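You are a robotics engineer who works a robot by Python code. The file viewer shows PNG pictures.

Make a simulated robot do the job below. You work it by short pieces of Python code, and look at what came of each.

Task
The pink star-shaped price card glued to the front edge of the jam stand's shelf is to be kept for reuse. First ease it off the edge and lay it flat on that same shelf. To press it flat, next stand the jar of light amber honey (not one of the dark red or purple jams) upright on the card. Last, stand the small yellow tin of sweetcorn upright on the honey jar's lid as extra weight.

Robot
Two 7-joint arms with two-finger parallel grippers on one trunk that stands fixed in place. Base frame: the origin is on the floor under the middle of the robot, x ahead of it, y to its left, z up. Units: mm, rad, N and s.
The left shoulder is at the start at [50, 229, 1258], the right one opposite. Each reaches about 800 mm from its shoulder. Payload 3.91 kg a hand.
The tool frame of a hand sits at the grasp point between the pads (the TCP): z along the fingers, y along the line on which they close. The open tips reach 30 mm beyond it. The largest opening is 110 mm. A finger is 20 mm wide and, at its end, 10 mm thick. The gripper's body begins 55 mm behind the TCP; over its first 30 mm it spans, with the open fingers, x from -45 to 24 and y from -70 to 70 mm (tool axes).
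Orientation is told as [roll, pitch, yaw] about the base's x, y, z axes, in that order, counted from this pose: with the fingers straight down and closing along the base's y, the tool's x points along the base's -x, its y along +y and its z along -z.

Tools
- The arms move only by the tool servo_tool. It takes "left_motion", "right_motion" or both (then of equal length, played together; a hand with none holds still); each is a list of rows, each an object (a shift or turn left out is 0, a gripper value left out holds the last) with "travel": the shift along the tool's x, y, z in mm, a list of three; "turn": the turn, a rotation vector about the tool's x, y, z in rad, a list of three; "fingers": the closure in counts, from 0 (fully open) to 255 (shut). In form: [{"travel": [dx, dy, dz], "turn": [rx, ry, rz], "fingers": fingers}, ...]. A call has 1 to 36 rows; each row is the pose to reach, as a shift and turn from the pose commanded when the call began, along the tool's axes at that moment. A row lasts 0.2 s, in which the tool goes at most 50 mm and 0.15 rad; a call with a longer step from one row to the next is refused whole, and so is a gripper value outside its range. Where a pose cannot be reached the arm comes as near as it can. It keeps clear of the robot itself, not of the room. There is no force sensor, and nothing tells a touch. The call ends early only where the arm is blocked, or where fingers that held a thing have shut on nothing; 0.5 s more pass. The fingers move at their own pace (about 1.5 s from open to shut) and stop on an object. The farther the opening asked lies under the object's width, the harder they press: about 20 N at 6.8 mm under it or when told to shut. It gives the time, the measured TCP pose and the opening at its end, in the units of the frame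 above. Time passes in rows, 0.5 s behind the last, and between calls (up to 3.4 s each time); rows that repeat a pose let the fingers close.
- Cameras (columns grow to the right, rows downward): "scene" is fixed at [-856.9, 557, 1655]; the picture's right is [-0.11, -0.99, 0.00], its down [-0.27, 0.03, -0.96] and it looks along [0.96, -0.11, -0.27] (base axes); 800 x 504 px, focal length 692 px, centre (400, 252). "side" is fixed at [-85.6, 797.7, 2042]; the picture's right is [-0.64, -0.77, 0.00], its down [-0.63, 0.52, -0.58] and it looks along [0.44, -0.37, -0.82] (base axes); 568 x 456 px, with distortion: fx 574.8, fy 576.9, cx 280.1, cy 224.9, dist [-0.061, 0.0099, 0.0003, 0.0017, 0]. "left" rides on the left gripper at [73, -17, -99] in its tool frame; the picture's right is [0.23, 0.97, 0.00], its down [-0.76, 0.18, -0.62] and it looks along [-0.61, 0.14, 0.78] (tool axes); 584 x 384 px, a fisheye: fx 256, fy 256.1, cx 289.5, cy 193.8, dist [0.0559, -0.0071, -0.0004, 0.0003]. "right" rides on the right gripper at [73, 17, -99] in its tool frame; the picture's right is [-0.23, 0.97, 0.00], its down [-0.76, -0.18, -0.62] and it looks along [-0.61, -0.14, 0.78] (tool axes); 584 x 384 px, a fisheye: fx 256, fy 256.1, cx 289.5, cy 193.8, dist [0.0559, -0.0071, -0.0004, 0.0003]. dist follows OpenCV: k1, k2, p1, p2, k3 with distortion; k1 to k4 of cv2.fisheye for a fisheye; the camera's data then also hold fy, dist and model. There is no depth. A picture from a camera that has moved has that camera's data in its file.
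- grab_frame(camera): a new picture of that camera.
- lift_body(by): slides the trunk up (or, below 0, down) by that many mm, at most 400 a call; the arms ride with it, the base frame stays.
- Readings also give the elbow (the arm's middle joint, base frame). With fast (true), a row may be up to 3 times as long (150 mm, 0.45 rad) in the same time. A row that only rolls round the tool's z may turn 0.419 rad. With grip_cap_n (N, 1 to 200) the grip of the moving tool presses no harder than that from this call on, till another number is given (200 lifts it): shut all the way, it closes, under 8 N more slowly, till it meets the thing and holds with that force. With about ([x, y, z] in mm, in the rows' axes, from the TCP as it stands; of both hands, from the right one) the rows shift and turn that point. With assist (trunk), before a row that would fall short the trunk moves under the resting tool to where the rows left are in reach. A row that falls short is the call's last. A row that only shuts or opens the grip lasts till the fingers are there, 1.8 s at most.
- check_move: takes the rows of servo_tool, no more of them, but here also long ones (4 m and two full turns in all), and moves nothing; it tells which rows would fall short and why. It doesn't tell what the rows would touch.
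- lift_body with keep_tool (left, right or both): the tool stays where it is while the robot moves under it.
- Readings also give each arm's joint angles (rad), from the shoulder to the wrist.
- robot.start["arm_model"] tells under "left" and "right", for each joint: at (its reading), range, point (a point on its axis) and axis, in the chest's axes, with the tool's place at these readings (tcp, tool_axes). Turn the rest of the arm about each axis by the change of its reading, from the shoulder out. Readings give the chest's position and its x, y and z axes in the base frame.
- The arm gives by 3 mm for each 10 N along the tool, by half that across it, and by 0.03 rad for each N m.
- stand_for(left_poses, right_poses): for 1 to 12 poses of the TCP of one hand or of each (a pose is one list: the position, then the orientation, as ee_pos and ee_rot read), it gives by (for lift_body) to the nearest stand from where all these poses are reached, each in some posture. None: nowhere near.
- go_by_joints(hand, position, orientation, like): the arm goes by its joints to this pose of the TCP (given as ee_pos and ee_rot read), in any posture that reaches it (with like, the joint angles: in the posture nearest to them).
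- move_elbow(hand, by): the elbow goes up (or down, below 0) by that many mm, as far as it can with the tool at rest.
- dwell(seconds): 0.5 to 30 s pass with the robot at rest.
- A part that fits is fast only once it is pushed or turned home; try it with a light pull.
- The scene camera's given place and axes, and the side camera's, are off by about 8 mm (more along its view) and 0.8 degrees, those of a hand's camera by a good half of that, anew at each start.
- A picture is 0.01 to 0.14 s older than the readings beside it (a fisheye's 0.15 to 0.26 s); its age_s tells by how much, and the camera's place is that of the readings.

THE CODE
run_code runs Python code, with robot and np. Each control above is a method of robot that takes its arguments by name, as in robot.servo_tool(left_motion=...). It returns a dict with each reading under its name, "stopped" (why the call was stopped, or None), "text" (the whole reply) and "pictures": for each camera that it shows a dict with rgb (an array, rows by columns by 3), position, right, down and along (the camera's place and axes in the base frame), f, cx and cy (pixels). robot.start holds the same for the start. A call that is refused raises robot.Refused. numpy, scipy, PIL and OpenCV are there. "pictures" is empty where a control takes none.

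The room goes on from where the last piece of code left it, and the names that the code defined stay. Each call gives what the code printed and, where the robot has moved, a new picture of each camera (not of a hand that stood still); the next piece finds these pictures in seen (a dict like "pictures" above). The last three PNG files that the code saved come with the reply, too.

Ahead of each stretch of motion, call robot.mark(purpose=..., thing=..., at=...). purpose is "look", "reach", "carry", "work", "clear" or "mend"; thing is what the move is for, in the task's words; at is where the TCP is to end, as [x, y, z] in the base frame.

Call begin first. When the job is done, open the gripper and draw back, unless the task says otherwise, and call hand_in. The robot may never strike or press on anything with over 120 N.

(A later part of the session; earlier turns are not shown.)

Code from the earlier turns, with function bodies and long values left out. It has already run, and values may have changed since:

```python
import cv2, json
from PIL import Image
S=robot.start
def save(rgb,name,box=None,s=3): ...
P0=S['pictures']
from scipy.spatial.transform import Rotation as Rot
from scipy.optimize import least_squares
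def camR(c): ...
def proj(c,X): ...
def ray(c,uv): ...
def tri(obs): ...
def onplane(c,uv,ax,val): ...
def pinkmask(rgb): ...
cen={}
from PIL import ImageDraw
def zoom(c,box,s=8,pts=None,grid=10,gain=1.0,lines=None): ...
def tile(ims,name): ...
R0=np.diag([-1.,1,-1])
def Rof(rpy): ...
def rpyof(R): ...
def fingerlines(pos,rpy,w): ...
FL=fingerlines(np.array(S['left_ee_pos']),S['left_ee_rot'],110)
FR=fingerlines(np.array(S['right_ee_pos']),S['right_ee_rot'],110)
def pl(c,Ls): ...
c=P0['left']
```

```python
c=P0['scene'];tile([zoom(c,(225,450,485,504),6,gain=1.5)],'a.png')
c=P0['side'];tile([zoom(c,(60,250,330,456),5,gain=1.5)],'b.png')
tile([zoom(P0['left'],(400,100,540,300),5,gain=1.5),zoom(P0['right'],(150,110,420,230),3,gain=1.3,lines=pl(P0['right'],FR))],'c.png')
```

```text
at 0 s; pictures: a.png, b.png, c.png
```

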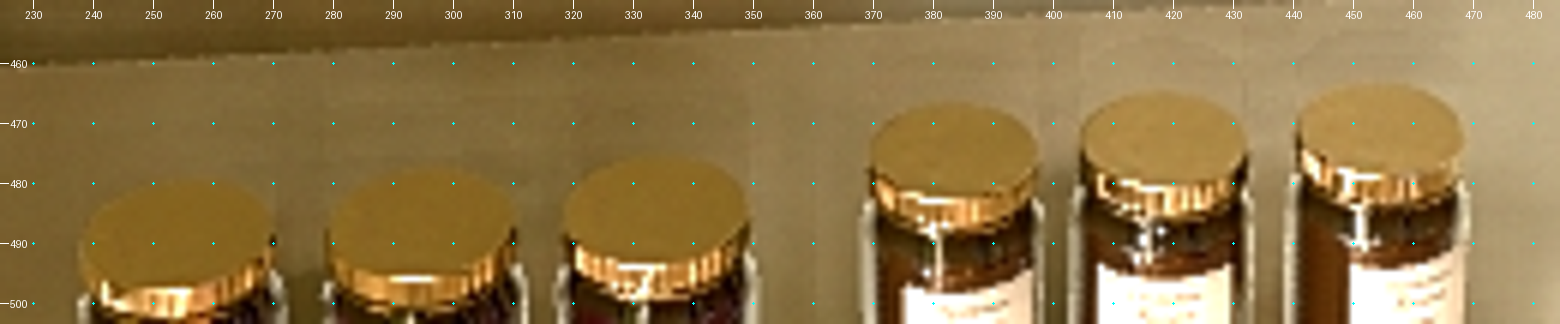

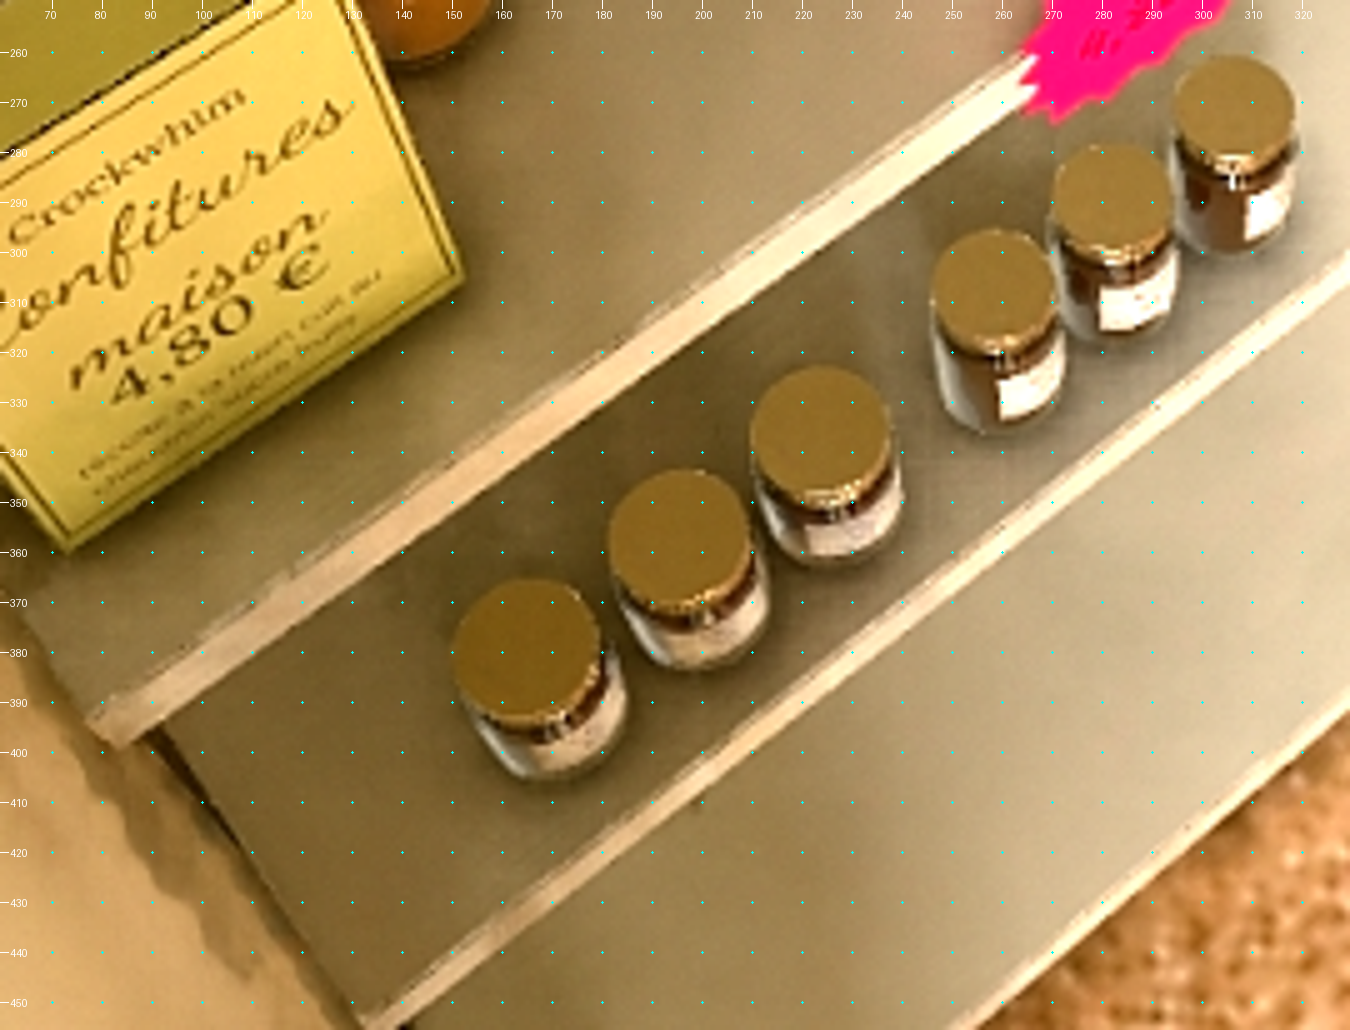

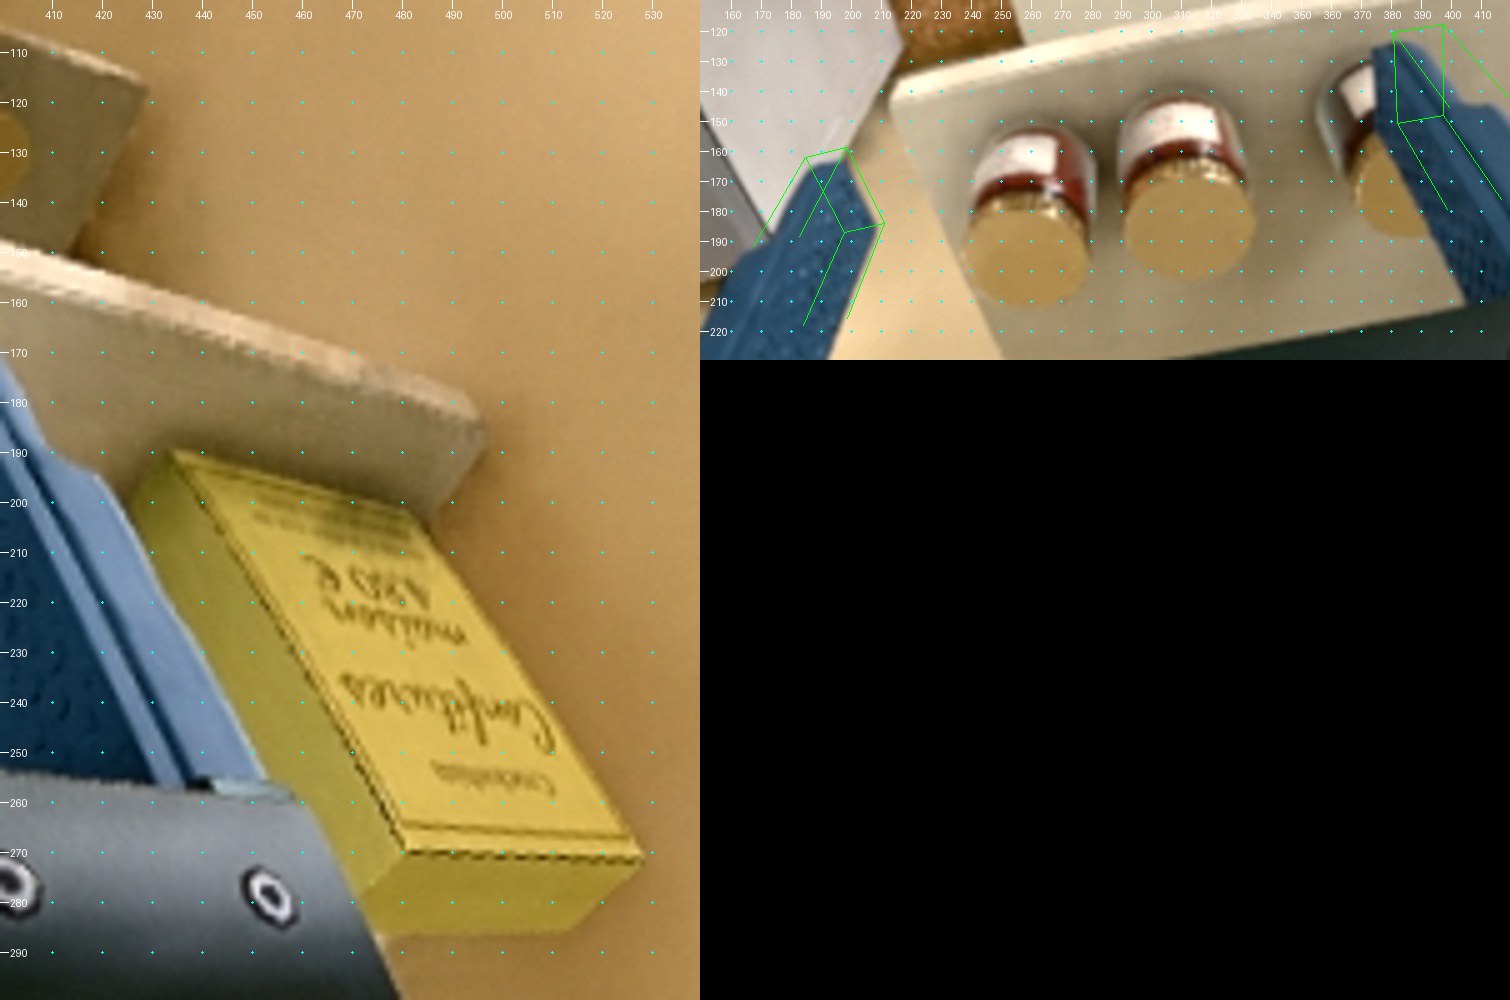

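```python
CN=['scene','side','left','right']
CORR={k:np.zeros(6) for k in CN}
def fix(c,k,corr=None):
    p=(corr or CORR)[k];R=camR(c)
    d=dict(c);d['position']=np.array(c['position'])+R.T@p[:3]
    R2=Rot.from_rotvec(p[3:]).as_matrix()@R
    d['right'],d['down'],d['along']=R2;return d
PICS={'0':P0}
OBS=[] # name, picset, cam, uv, sigma
def add(n,ps='0',sig=0.6,**kw):
    for k,uv in kw.items():OBS.append((n,ps,k,np.array(uv,float),sig))
add('J1',left=(266.5,98.3),right=(384.1,85.5),scene=(454.7,471),side=(306.3,271))
add('J2',left=(292.5,104),right=(409.9,82.1),scene=(418.5,472.3),side=(282,289.3))
add('J3',left=(317,109.3),right=(432.7,79.5),scene=(383.5,474.3),side=(258.2,307))
add('J4',left=(349.5,117),right=(459.1,74.3),scene=(334,484.3),side=(223.7,335.5))
add('J5',left=(372.8,123.3),right=(480.1,73.3),scene=(294.8,486.3),side=(195.3,356.7))
add('J6',left=(395.5,129.8),right=(499.1,72.9),scene=(254,488.3),side=(165,379))
add('jam',left=(271,182.8),right=(481.5,151.9),scene=(442.5,297.8),side=(298,176.2))
add('honey',right=(573.3,181.9),scene=(293,278),side=(132,218.5))
add('tin',scene=(427.5,271),side=(235,121))
add('A',right=(258.5,195.3),left=(68.5,147.5))
add('B',right=(312.9,185.1),left=(106.1,154.3))
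add('s1R',sig=1,right=(212.9,143.9),left=(64.1,93.5))
add('s2R',sig=1,right=(246.1,83.9),left=(153.1,53.3))
add('s3R',sig=1,right=(258.5,48.1),left=(202.7,26.3),side=(407.5,321))
add('s2L',sig=1,left=(429,117.5),right=(515.5,49.1),side=(131.5,454))
add('s1L',sig=1,left=(496.5,185.5),side=(77,394),scene=(161.3,360.3))
add('sgBR',sig=.8,left=(434,189.5),side=(152.5,305.5),scene=(266.5,344.5))
add('sgBL',sig=.8,left=(483,202),side=(73,360.5),scene=(179.5,346.5))
add('sgTR',sig=.8,left=(480.5,269.5),side=(126,239),scene=(262.5,238.8))
add('sgTL',sig=.8,left=(528.5,271.5),side=(28,303),scene=(170.5,240.3))
add('sgTRb',sig=.8,side=(111.3,219.5),scene=(263.3,232))
add('card',sig=1,**cen)
KNOWN={}
def tp(h,q,r=S):return np.array(r[h+'_ee_pos'])+Rof(r[h+'_ee_rot'])@np.array(q,float)
def known(n,X,ps='0',sig=0.6,**kw):
    KNOWN[n]=X;add(n,ps,sig,**kw)
def knownoff(n,X,k,off,ps='0',sig=0.7):
    KNOWN[n]=X;OBS.append((n,ps,k,proj(PICS[ps][k],X)[0]+off,sig))
known('l1',tp('left',[10,-55,30]),sig=1,left=(198,122.5));known('l2',tp('left',[-10,-55,30]),sig=1,left=(196.5,153))
known('l3',tp('left',[10,55,30]),sig=1,left=(383,161));known('l4',tp('left',[-10,55,30]),sig=1,left=(370.5,185))
known('r1',tp('right',[10,55,30]),sig=1,right=(373.7,125.7));known('r2',tp('right',[-10,55,30]),sig=1.5,right=(375,153.5))
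known('r3',tp('right',[10,-55,30]),sig=1,right=(197.7,162.7));known('r4',tp('right',[-10,-55,30]),sig=1,right=(208.5,186))
knownoff('f1',tp('left',[0,-60,30]),'scene',(-0.2,-0.7))
knownoff('f2',tp('right',[0,60,30]),'scene',(-1.6,0.6))
knownoff('f3',tp('right',[0,-60,30]),'scene',(-1.4,0.7))
knownoff('f4',tp('left',[0,60,30]),'side',(3.2,-6.3))
knownoff('f5',tp('right',[0,60,30]),'side',(1.9,-5.8))
knownoff('f6',tp('right',[0,-60,30]),'side',(1.6,-5.6))
def BA(verbose=True):
    names=sorted({o[0] for o in OBS}-set(KNOWN))
    X0=[tri([(fix(PICS[o[1]][o[2]],o[2]),o[3]) for o in OBS if o[0]==n])[0] for n in names]
    def unpack(p):
        return {k:p[6*i:6*i+6]*[1,1,1,1e-3,1e-3,1e-3] for i,k in enumerate(CN)},{**KNOWN,**{n:p[24+3*i:27+3*i] for i,n in enumerate(names)}}
    def res(p):
        co,X=unpack(p);cams={};r=[]
        for n,ps,k,uv,sg in OBS:
            if (ps,k) not in cams:cams[ps,k]=fix(PICS[ps][k],k,co)
            r+=list((proj(cams[ps,k],X[n])[0]-uv)/sg)
        for k in CN:
            f=1 if k in('scene','side') else .6
            r+=list(co[k]/(f*np.array([5,5,10,.008,.008,.008])))
        r+=[(X[a][2]-X['s1L'][2])/1.5 for a in('s1R','sgBR','sgBL')]+[(X['s2L'][2]-X['s2R'][2])/2,(X['sgTL'][2]-X['sgTR'][2])/1]
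        r+=[(X[a][2]-X[b][2])/.5 for a,b in(('J1','J2'),('J2','J3'),('J4','J5'),('J5','J6'))]
        return np.array(r)
    p0=np.r_[np.concatenate([CORR[k]*[1,1,1,1e3,1e3,1e3] for k in CN]),np.ravel(X0)]
    s=least_squares(res,p0,loss='soft_l1',f_scale=2)
    co,X=unpack(s.x);CORR.update(co)
    sd=np.sqrt(np.diag(np.linalg.inv(s.jac.T@s.jac)))
    if verbose:
        print('cost',s.cost,len(s.fun),len(p0))
        for k in CN:print(k,co[k][:3],np.degrees(co[k][3:]))
        for i,n in enumerate(names):print(n,X[n].round(1),sd[24+3*i:27+3*i].round(1))
        for i,o in enumerate(OBS):
            if np.hypot(*s.fun[2*i:2*i+2])>1.8:print('  res',o[:3],s.fun[2*i:2*i+2]*o[4])
    return X
X=BA()
```

```text
cost 32.724404728188176 197 90
scene [-4.2   -3.229 -9.98 ] [ 0.345 -0.202  0.755]
side [-2.125  4.961 -6.754] [ 0.274  0.232 -0.257]
left [0.34 0.85 1.13] [ 0.171 -0.002  0.13 ]
right [ 1.804 -1.379 -5.278] [-0.054 -0.318 -0.129]
A [ 444.8  -52.1 1181.1] [2.5 1.9 3.1]
B [ 445.5   34.5 1180.7] [2.1 1.2 2.6]
J1 [441.7 281.6 778.6] [2.6 1.7 3.7]
J2 [442.2 361.7 778.7] [2.7 1.7 3.7]
J3 [442.  437.9 778.7] [2.7 1.9 3.7]
J4 [442.8 545.4 760.5] [2.9 2.2 4. ]
J5 [443.  629.1 760.4] [2.9 2.5 4. ]
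J6 [443.7 715.  760.4] [3.  2.9 4. ]
card [ 379.8  390.4 1079.7] [2.  1.5 2.5]
honey [ 554.2  624.9 1197.1] [2.6 2.1 2.2]
jam [ 440.8  321.3 1183.2] [1.6 1.  1.7]
s1L [ 378.5  868.2 1096.9] [2.6 3.2 2.5]
s1R [ 377.9 -123.8 1096.5] [2.1 2.8 2.8]
s2L [380.9 869.3 672.3] [3.8 4.3 6.9]
s2R [ 379.8 -124.6  672.3] [3.6 4.2 7.1]
s3R [ 321.2 -126.4  133. ] [ 5.6  7.7 21.1]
sgBL [ 434.3  845.5 1098.5] [2.7 3.  2.6]
sgBR [ 435.6  678.2 1097.2] [2.4 2.4 2.5]
sgTL [ 433.9  844.9 1315.9] [2.1 2.8 1.8]
sgTR [ 436.   676.8 1315.8] [1.9 2.1 1.7]
sgTRb [ 482.5  676.6 1316.6] [3.  2.2 2.5]
tin [ 646.6  319.7 1176.1] [3.8 1.9 2.9]
  res ('s1L', '0', 'left') [ 2.205 -0.123]
  res ('sgBL', '0', 'left') [-1.733 -0.8  ]
at 0 s; pictures: none, as the robot has not moved
```

```python
C0={k:fix(P0[k],k) for k in CN}
ZS=1097
def pinkcontour(c,s=4):
    r=c['rgb'].astype(float);g=cv2.resize((r[...,0]-r[...,1]).astype(np.float32),None,fx=s,fy=s,interpolation=cv2.INTER_CUBIC)
    m=pinkmask(c['rgb']);lv=np.median((r[...,0]-r[...,1])[m])
    cs,_=cv2.findContours((g>(lv+22)/2).astype(np.uint8),cv2.RETR_EXTERNAL,cv2.CHAIN_APPROX_NONE)
    q=max(cs,key=cv2.contourArea)[:,0].astype(float);return (q+.5)/s-.5
def star(a,b,r,n=16):
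    t=np.arange(2*n+1)*np.pi/n;k=np.where(np.arange(2*n+1)%2==0,1,r);return np.c_[a*k*np.cos(t),b*k*np.sin(t),0*t]
def dpoly(Q,Pl):
    A=Pl[:-1];B=Pl[1:];d=B-A;t=np.clip(((Q[:,None]-A)*d).sum(2)/(d*d).sum(1),0,1)
    return np.linalg.norm(Q[:,None]-A-t[...,None]*d,axis=2).min(1)
cont={k:pinkcontour(P0[k])[::4] for k in CN}
Rv=np.array([[0,0,-1],[-1,0,0],[0,1,0.]])
def f(p):
    W=star(*p[6:9])@(Rot.from_rotvec(p[3:6]).as_matrix()@Rv).T+p[:3]
    return np.concatenate([dpoly(cont[k],proj(C0[k],W)) for k in CN])
s=least_squares(f,[379,390,1080,0,0,0,73,57,.88],x_scale=[1,1,1,.01,.01,.01,1,1,.01]);print(s.x,np.sqrt(np.mean(s.fun**2)))
CARD=s.x
for uv in[(300,299),(380,298)]:print('back',onplane(C0['scene'],uv,2,ZS))
for uv in[(298,90),(215,139),(140,184)]:print('back',onplane(C0['side'],uv,2,ZS))
def cyl(x,y,z0,z1,r):
    t=np.linspace(0,2*np.pi,49);return [np.c_[x+r*np.cos(t),y+r*np.sin(t),z+0*t] for z in(z0,z1)]
M=cyl(554.2,624.9,1187,1197,33.5)+cyl(554.2,624.9,ZS,1175,36)+cyl(646.6,319.7,ZS,1176,33)+cyl(440.8,321.3,ZS,1183,32)
tile([zoom(C0['scene'],(268,265,320,338),12,lines=pl(C0['scene'],M),gain=1.5),zoom(C0['side'],(105,195,170,272),12,lines=pl(C0['side'],M),gain=1.5)],'a.png')
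tile([zoom(C0['scene'],(402,260,467,348),10,lines=pl(C0['scene'],M),gain=1.5),zoom(C0['side'],(205,100,270,170),12,lines=pl(C0['side'],M),gain=1.5)],'b.png')
W=star(*CARD[6:9])@(Rot.from_rotvec(CARD[3:6]).as_matrix()@Rv).T+CARD[:3]
ys=np.linspace(250,550,20);E=[W,np.c_[ys*0+380,ys,ys*0+ZS],np.c_[ys*0+380,ys,ys*0+ZS-30]]
tile([zoom(C0['scene'],(365,325,460,395),8,lines=pl(C0['scene'],E)),zoom(C0['left'],(270,100,365,160),8,lines=pl(C0['left'],E))],'c.png')
```

```text
[ 377.43   390.257 1080.045   -0.001    0.004    0.002   80.297   63.908    0.819] 0.6503811435897591
back [ 695.629  616.395 1097.   ]
back [ 688.395  426.965 1097.   ]
back [ 698.905   94.853 1097.   ]
back [ 698.139  343.4   1097.   ]
back [ 696.774  542.8   1097.   ]
at 0 s; pictures: a.png, b.png, c.png
```

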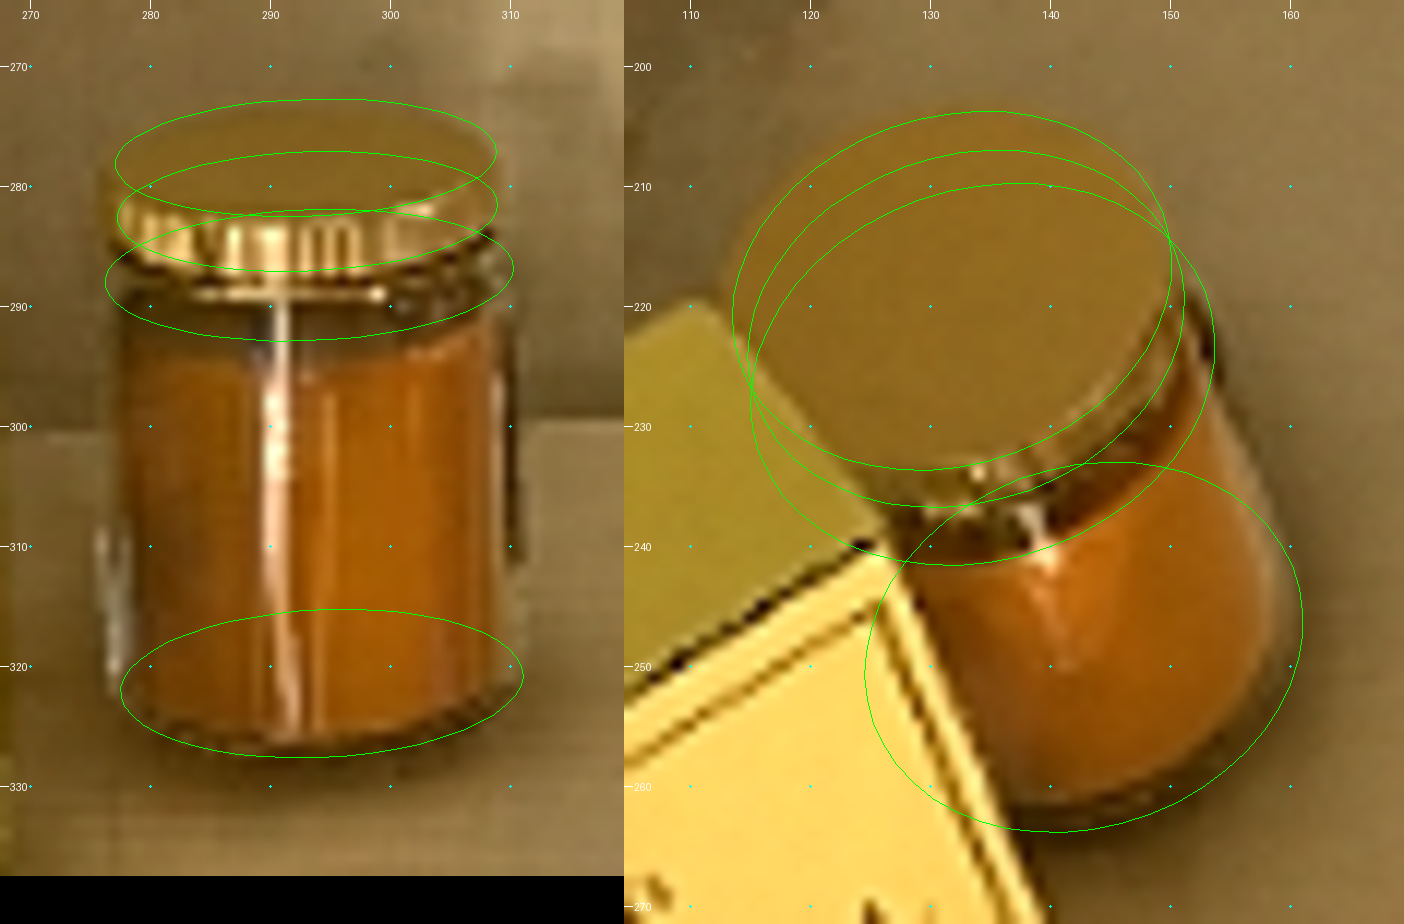

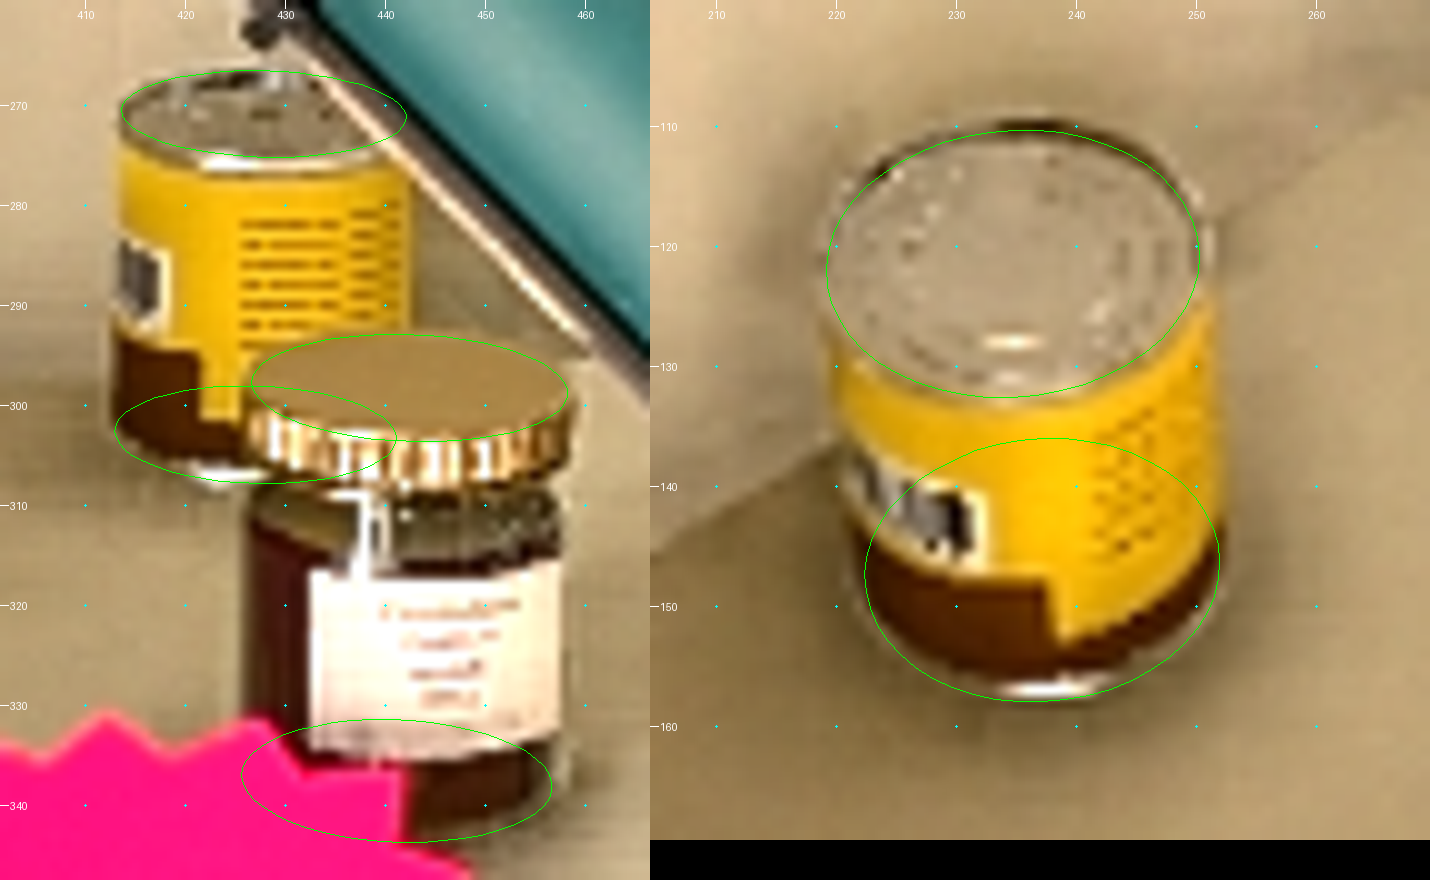

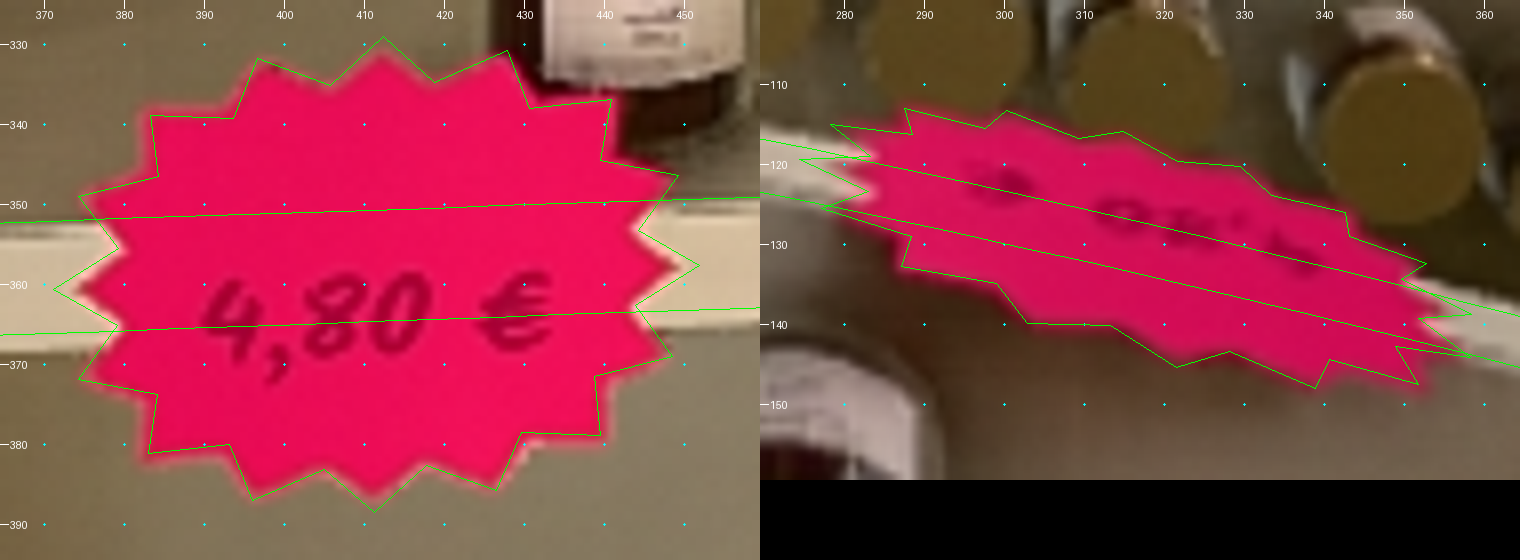

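```python
from scipy.spatial.transform import Slerp
from scipy.ndimage import gaussian_filter1d
CMD={'p':np.array([274.1,313.7,1410.2]),'R':Rof([0,0,0]),'f':0}
def cnt(w):return int(np.clip(round((110-w)/110*255),0,255))
def Rz(d):return Rot.from_euler('z',d,degrees=True).as_matrix()
def ori(yaw,tilt=0,az=0):
    # hand yawed, then fingers leaned by tilt toward azimuth az
    ax=Rz(az)@np.array([0,-1.,0]);return Rot.from_rotvec(ax*np.radians(tilt)).as_matrix()@Rz(yaw)@R0
def row(p,R,f=None):
    d={'travel':[float(v) for v in CMD['R'].T@(np.array(p)-CMD['p'])],'turn':[float(v) for v in Rot.from_matrix(CMD['R'].T@R).as_rotvec()]}
    if f is not None:d['fingers']=int(round(f))
    return d
def path(wps,v=42,w=.135,blend=.6,ramp=2.0):
    Ps=[CMD['p']]+[np.array(a[0],float) for a in wps];Rs=[CMD['R']];Fs=[CMD['f']]
    for a in wps:
        Rs.append(Rs[-1] if a[1] is None else a[1]);Fs.append(Fs[-1] if len(a)<3 or a[2] is None else a[2])
    T=[0]
    for i in range(len(wps)):
        T.append(T[-1]+max(np.linalg.norm(Ps[i+1]-Ps[i])/v,Rot.from_matrix(Rs[i].T@Rs[i+1]).magnitude()/w,.05))
    t=np.linspace(0,T[-1],600);dt=t[1]
    Q=Slerp(T,Rot.from_matrix(Rs))(t).as_quat()
    for i in range(1,len(Q)):
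        if Q[i]@Q[i-1]<0:Q[i]*=-1
    A=np.c_[np.array([np.interp(t,T,np.array(Ps)[:,i]) for i in range(3)]).T,Q]
    if blend and len(wps)>1:
        Bx=np.r_[2*A[0]-A[:0:-1],A,2*A[-1]-A[-2::-1]];A=gaussian_filter1d(Bx,min(blend/dt,140),axis=0)[599:1199]
    n=int(np.ceil(T[-1]+ramp));u=np.linspace(0,n,n*20+1);vel=np.minimum(1,np.minimum(u,n-u)/ramp);s=np.r_[0,np.cumsum((vel[1:]+vel[:-1])/2)];s=s[::20][1:]/s[-1]*T[-1]
    out=[]
    for x in s:
        a=np.array([np.interp(x,t,A[:,i]) for i in range(7)]);out.append((a[:3],Rot.from_quat(a[3:]).as_matrix(),np.interp(x,T,Fs)))
    return out
LAST=[S]
def go(poses,**kw):
    r=robot.servo_tool(left_motion=[row(*a) for a in poses],**kw);LAST[0]=r
    print(r['text'])
    if r['stopped']:
        print('STOPPED',r['stopped']);CMD.update(p=np.array(r['left_ee_pos']),R=Rof(r['left_ee_rot']))
    else:CMD.update(p=np.array(poses[-1][0],float),R=poses[-1][1])
    CMD['f']=poses[-1][2]
    print('rows',len(poses),'err',np.array(r['left_ee_pos'])-poses[-1][0],Rot.from_matrix(Rof(r['left_ee_rot'])@poses[-1][1].T).as_rotvec())
    return r
def chk(poses):
    r=robot.check_move(left_motion=[row(*a) for a in poses]);print(r['text']);return r
route=[((377.5,390,1195),ori(90)),((377.5,390,1138),ori(90)),((352,390,1138),ori(90,14,0)),((345,420,1240),ori(75,10,30)),
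((520,470,1215),ori(0,45,90)),((520,465,1180),ori(0,45,90)),((520,430,1168),ori(0,45,90)),((510,440,1240),ori(10,45,80)),
((505,568,1240),ori(50,45,50)),((554,626,1165),ori(50,45,50)),((550,610,1190),ori(50,45,50)),((520,490,1168),ori(20,45,20)),((450,460,1260),ori(20,45,20)),
((560,320,1260),ori(0,40,0)),((646,320,1150),ori(0,40,0)),((620,330,1290),ori(0,40,0)),((520,490,1255),ori(20,40,20))]
chk(route)
```

```text
every row is in reach
at 0 s; pictures: scene, side
```

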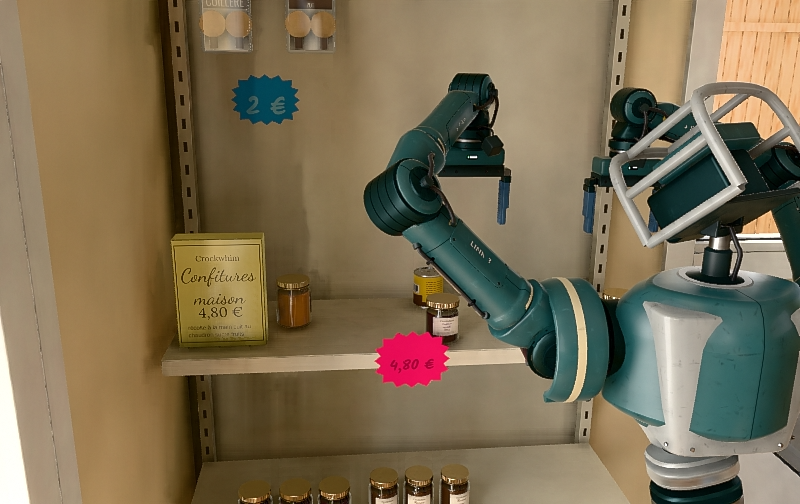

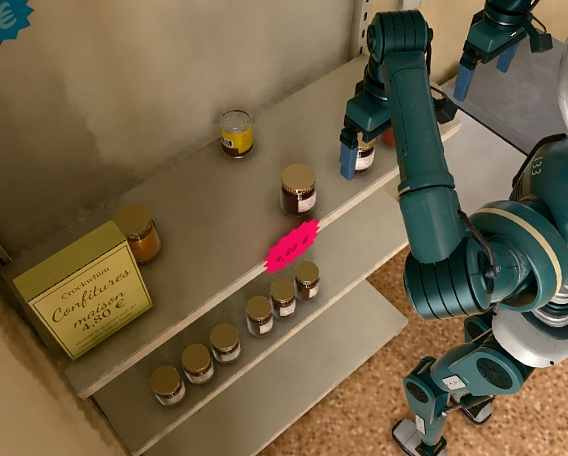

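```python
robot.mark(purpose='reach',thing='pink star-shaped price card',at=[377.5,390,1139])
r=go(path([((377.5,390,1195),ori(90),cnt(36))],w=.145))
```

```text
time_s: 3.2
left_ee_pos: [376.5, 390.6, 1195.7]
left_ee_rot: [0.003, 0.002, 1.571]
left_width: 34.6
left_joint angles: [-0.122, 2.313, 0.042, 1.902, -0.88, 1.265, -1.288]
left_elbow: [96.8, 458.9, 1465.0]
right_ee_pos: [286.8, 30.5, 1389.0]
right_ee_rot: [0.001, 0.0, -0.001]
right_width: 110.1
right_joint angles: [2.295, 0.126, -1.304, 1.489, -0.838, 1.906, -1.545]
right_elbow: [279.5, -247.3, 1470.6]
left joints allow a turn about the tool's z of: [1.92, -4.363]
trunk travel left (down, up): [-478.0, 25.0]
chest position: [-0.4, -0.1, 1259.1]
chest axes: [[1.0, 0.0, 0.0], [0.0, 1.0, 0.0], [0.0, 0.0, 1.0]]
rows 13 err [-1.   0.6  0.7] [-0.002  0.003  0.   ]
at 3 s; pictures: scene, left, side
```

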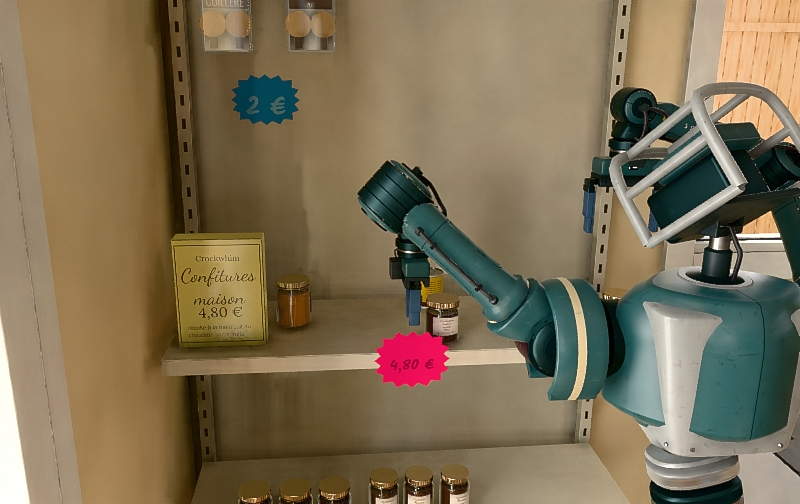

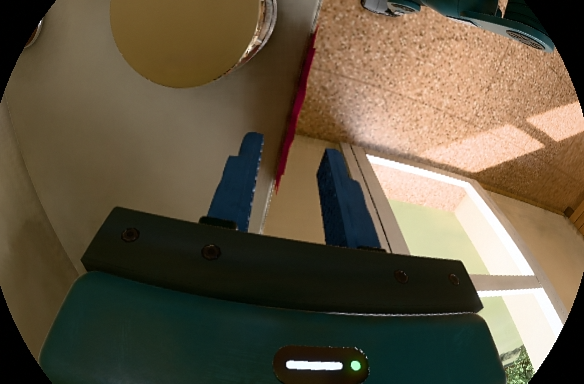

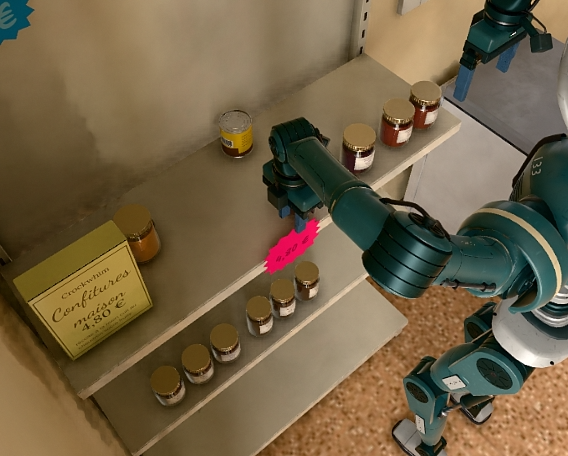

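```python
PICS['1']=dict(seen);RD={'0':S,'1':LAST[0]}
C={k:fix(seen[k],k) for k in seen}
r=LAST[0];FL=fingerlines(np.array(r['left_ee_pos']),r['left_ee_rot'],r['left_width'])
W=star(75,60,.86)@Rv.T+[377.5,390.3,1080]
E=[W,np.c_[ys*0+380,ys,ys*0+ZS]]+cyl(440.8,321.3,1183,1183,32.5)+FL
print(seen['left']['position'],C['left']['position'])
tile([zoom(C['left'],(230,10,360,220),5,lines=pl(C['left'],E),gain=1.5),zoom(C['left'],(230,10,360,220),5,gain=1.5)],'a.png')
tile([zoom(C['scene'],(365,280,460,395),8,lines=pl(C['scene'],E),gain=1.3),zoom(C['side'],(250,180,340,285),8,lines=pl(C['side'],E),gain=1.3)],'b.png')
tile([zoom(C['left'],(90,0,300,110),6,lines=pl(C['left'],E),gain=1.5)],'c.png')
```

```text
[ 394.4  317.1 1293.1] [ 393.755  318.355 1292.746]
at 3 s; pictures: a.png, b.png, c.png
```

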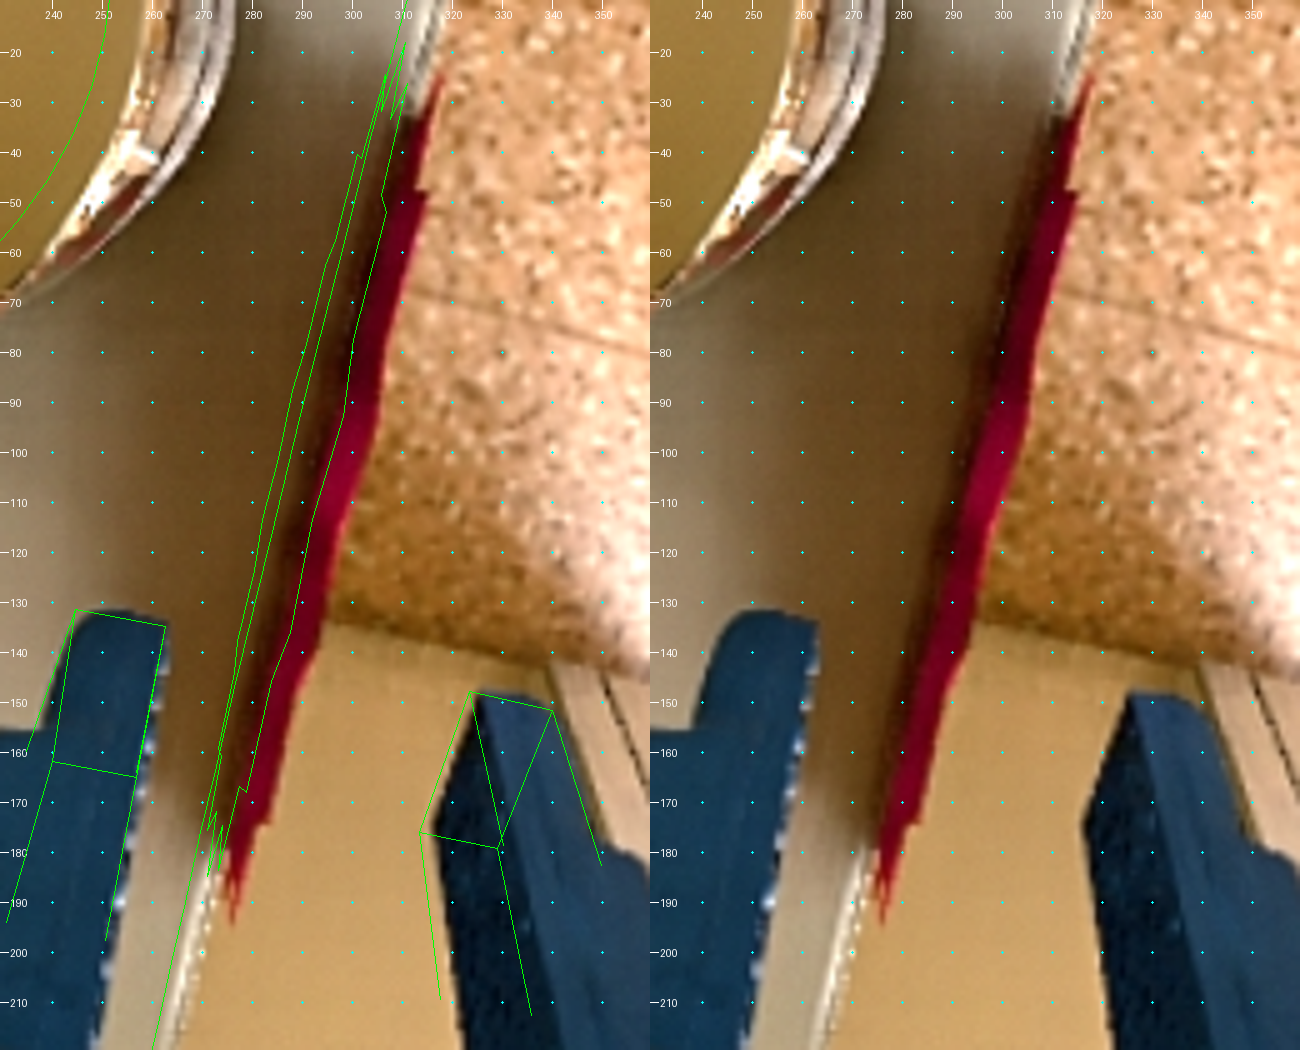

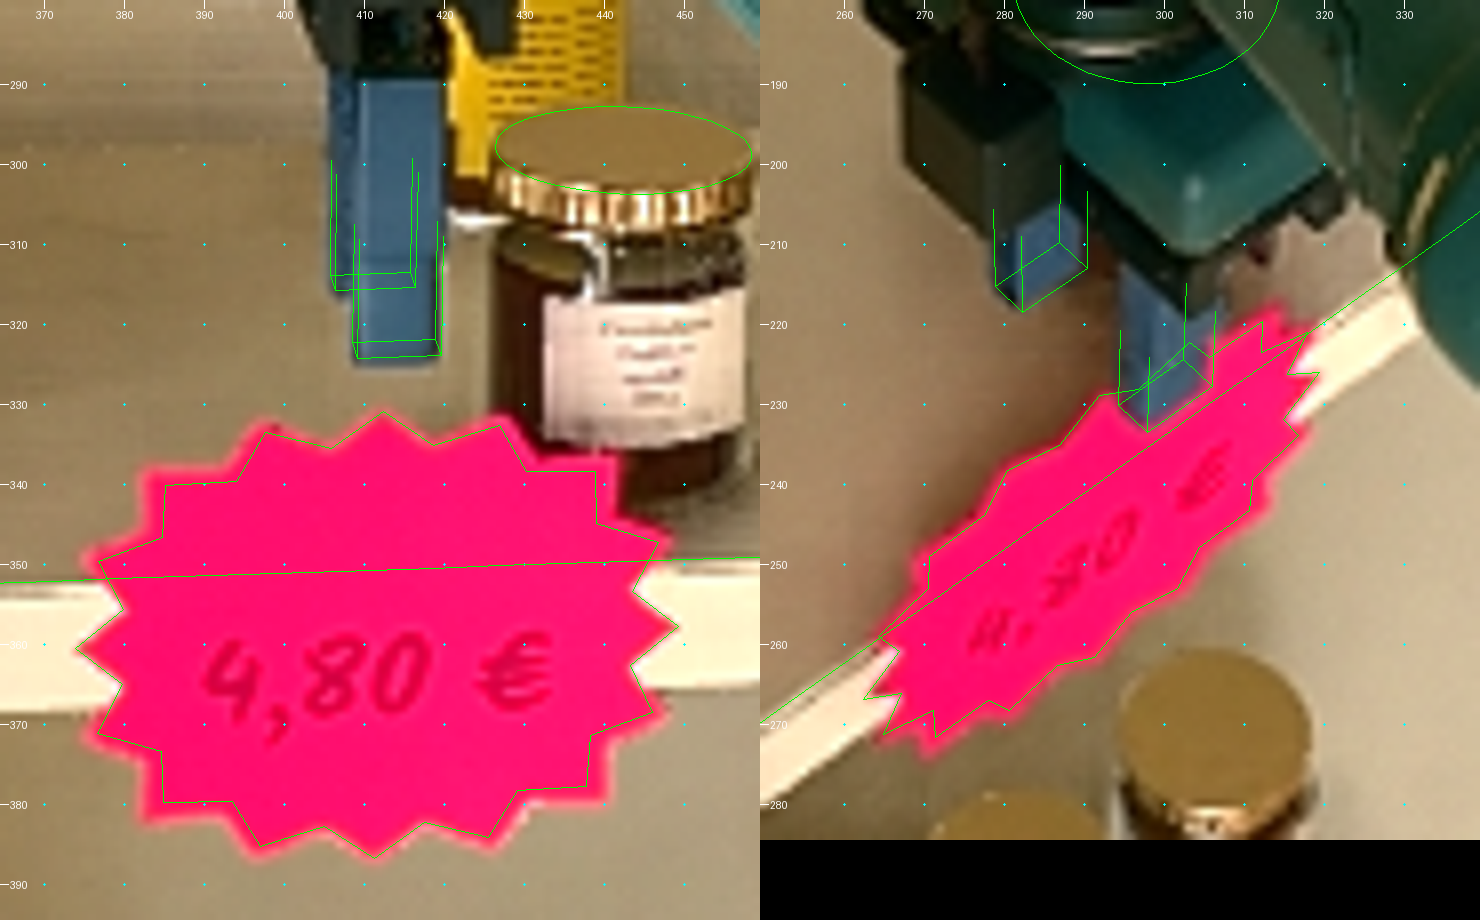

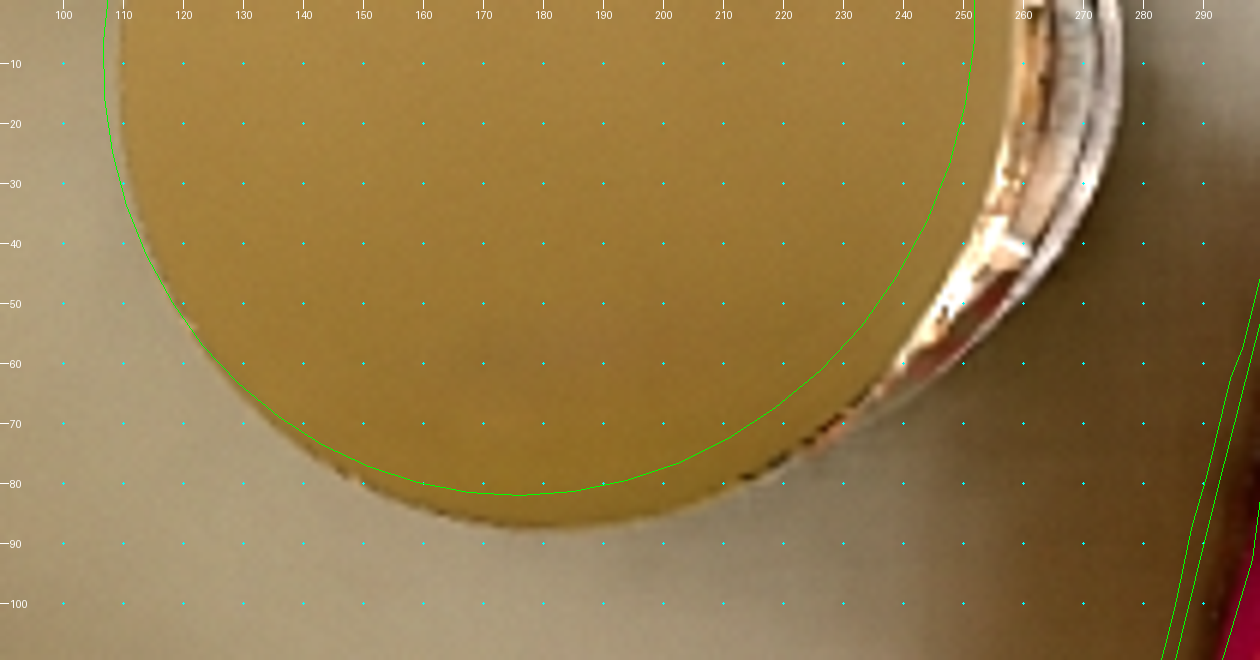

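```python
ps=path([((376.5,390,1139),ori(90),cnt(24))],v=22,ramp=1.5)
ps.append((ps[-1][0],ps[-1][1],255))
r=go(ps)
```

```text
time_s: 5.4
left_ee_pos: [375.2, 390.0, 1140.0]
left_ee_rot: [0.003, 0.0, 1.571]
left_width: 0.8
left_joint angles: [-0.209, 2.272, 0.003, 1.969, -0.979, 1.124, -1.234]
left_elbow: [112.3, 465.9, 1448.4]
right_ee_pos: [286.6, 30.6, 1388.9]
right_ee_rot: [0.001, 0.0, -0.001]
right_width: 110.1
right_joint angles: [2.295, 0.126, -1.304, 1.489, -0.838, 1.906, -1.545]
right_elbow: [279.5, -247.3, 1470.6]
left joints allow a turn about the tool's z of: [1.92, -4.363]
trunk travel left (down, up): [-478.0, 25.0]
chest position: [-0.6, -0.0, 1259.1]
chest axes: [[1.0, 0.0, 0.0002], [0.0, 1.0, -0.0001], [-0.0002, 0.0001, 1.0]]
rows 6 err [-1.3  0.   1. ] [-0.     0.003  0.   ]
at 5 s; pictures: scene, left, side
```

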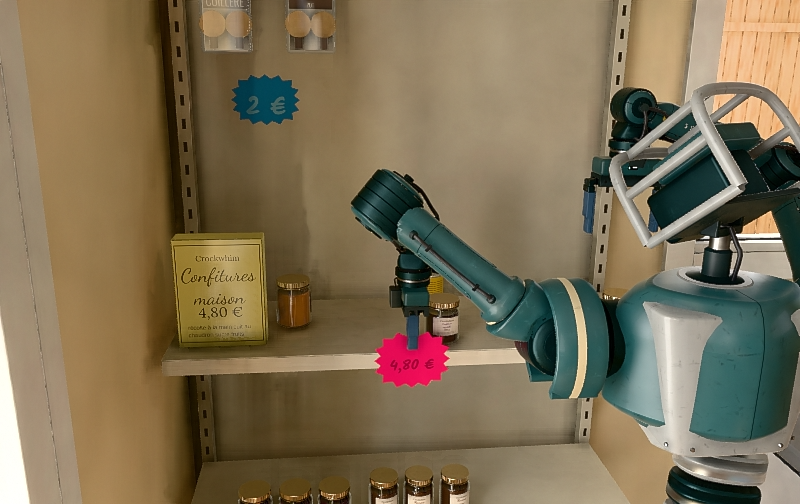

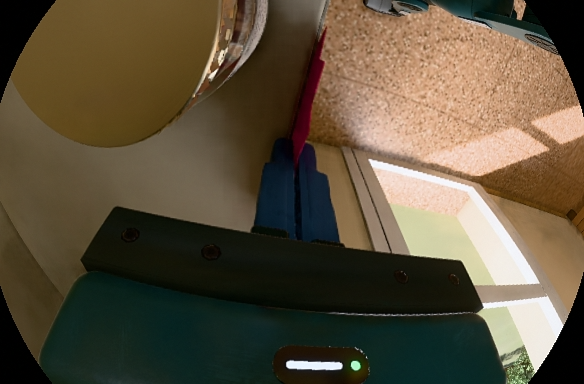

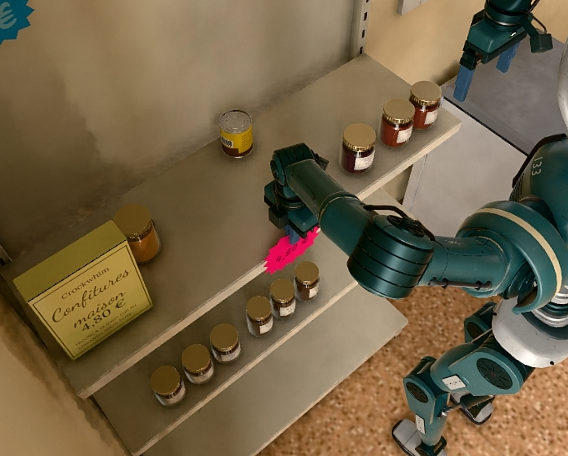

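```python
PICS['2']=dict(seen);RD['2']=LAST[0]
p0=CMD['p'].copy();piv=np.array([376.5,390,1066]);ps=[]
for s_ in [.04,.11,.2,.3,.41,.53,.66,.79,.91,1]:
    R=ori(90,10*s_,0);D=R@ori(90).T
    ps.append((piv+D@(p0-piv)+[-3*s_,0,0],R,255))
robot.mark(purpose='work',thing='pink star-shaped price card',at=[float(v) for v in ps[-1][0]])
r=go(ps)
```

```text
time_s: 7.7
left_ee_pos: [368.0, 390.6, 1137.8]
left_ee_rot: [-0.197, 0.002, 1.57]
left_width: 0.8
left_joint angles: [0.016, 2.229, -0.173, 2.136, -1.136, 0.944, -1.147]
left_elbow: [67.0, 474.4, 1446.9]
right_ee_pos: [289.2, 30.4, 1388.7]
right_ee_rot: [0.001, 0.001, -0.001]
right_width: 110.1
right_joint angles: [2.293, 0.126, -1.304, 1.489, -0.838, 1.906, -1.545]
right_elbow: [279.5, -247.3, 1470.6]
left joints allow a turn about the tool's z of: [1.92, -4.363]
trunk travel left (down, up): [-478.0, 25.0]
chest position: [2.1, 0.3, 1257.4]
chest axes: [[1.0, 0.0, -0.0021], [0.0, 1.0, 0.0], [0.0021, 0.0, 1.0]]
rows 10 err [ 7.176  0.6   -0.091] [-0.002 -0.022 -0.001]
at 8 s; pictures: scene, left, side
```

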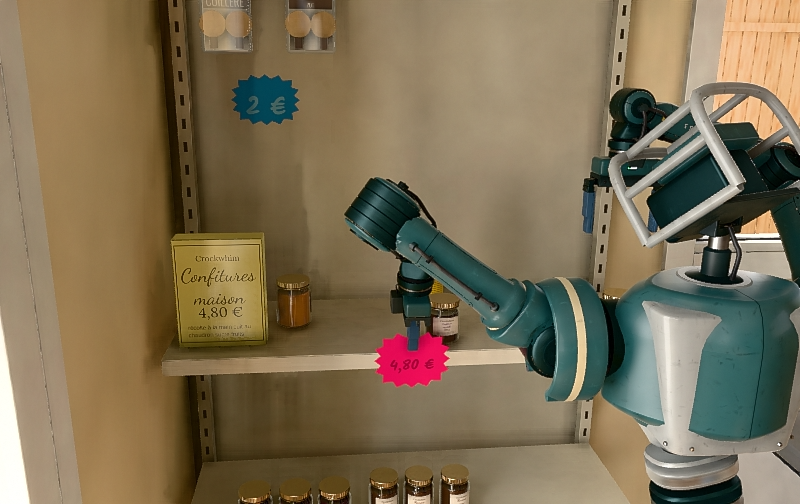

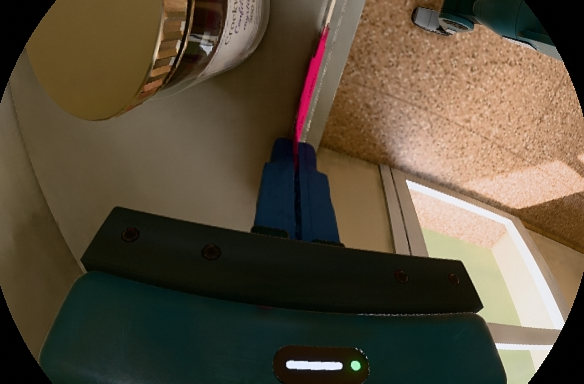

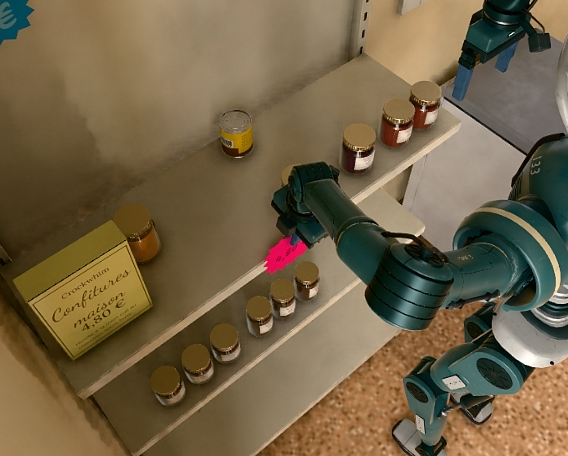

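```python
PICS['3']=dict(seen);RD['3']=LAST[0]
ims=[]
for ps_ in '23':
    c=fix(PICS[ps_]['left'],'left');W=star(77,61,.86)@Rv.T+[375,390.3,1080]
    ims+=[zoom(c,(260,0,370,200),4,gain=1.6)]
ims.append(zoom(c,(260,0,370,200),4,gain=1.6,lines=pl(c,[W,np.c_[ys*0+377,ys,ys*0+1096],np.c_[ys*0+377,ys,ys*0+1066]])))
tile(ims,'a.png')
tile([zoom(PICS[p]['scene'],(365,300,460,395),8,gain=1.3) for p in '23'],'b.png')
tile([zoom(PICS[p]['side'],(250,200,340,285),8,gain=1.3) for p in '23'],'c.png')
```

```text
at 8 s; pictures: a.png, b.png, c.png
```

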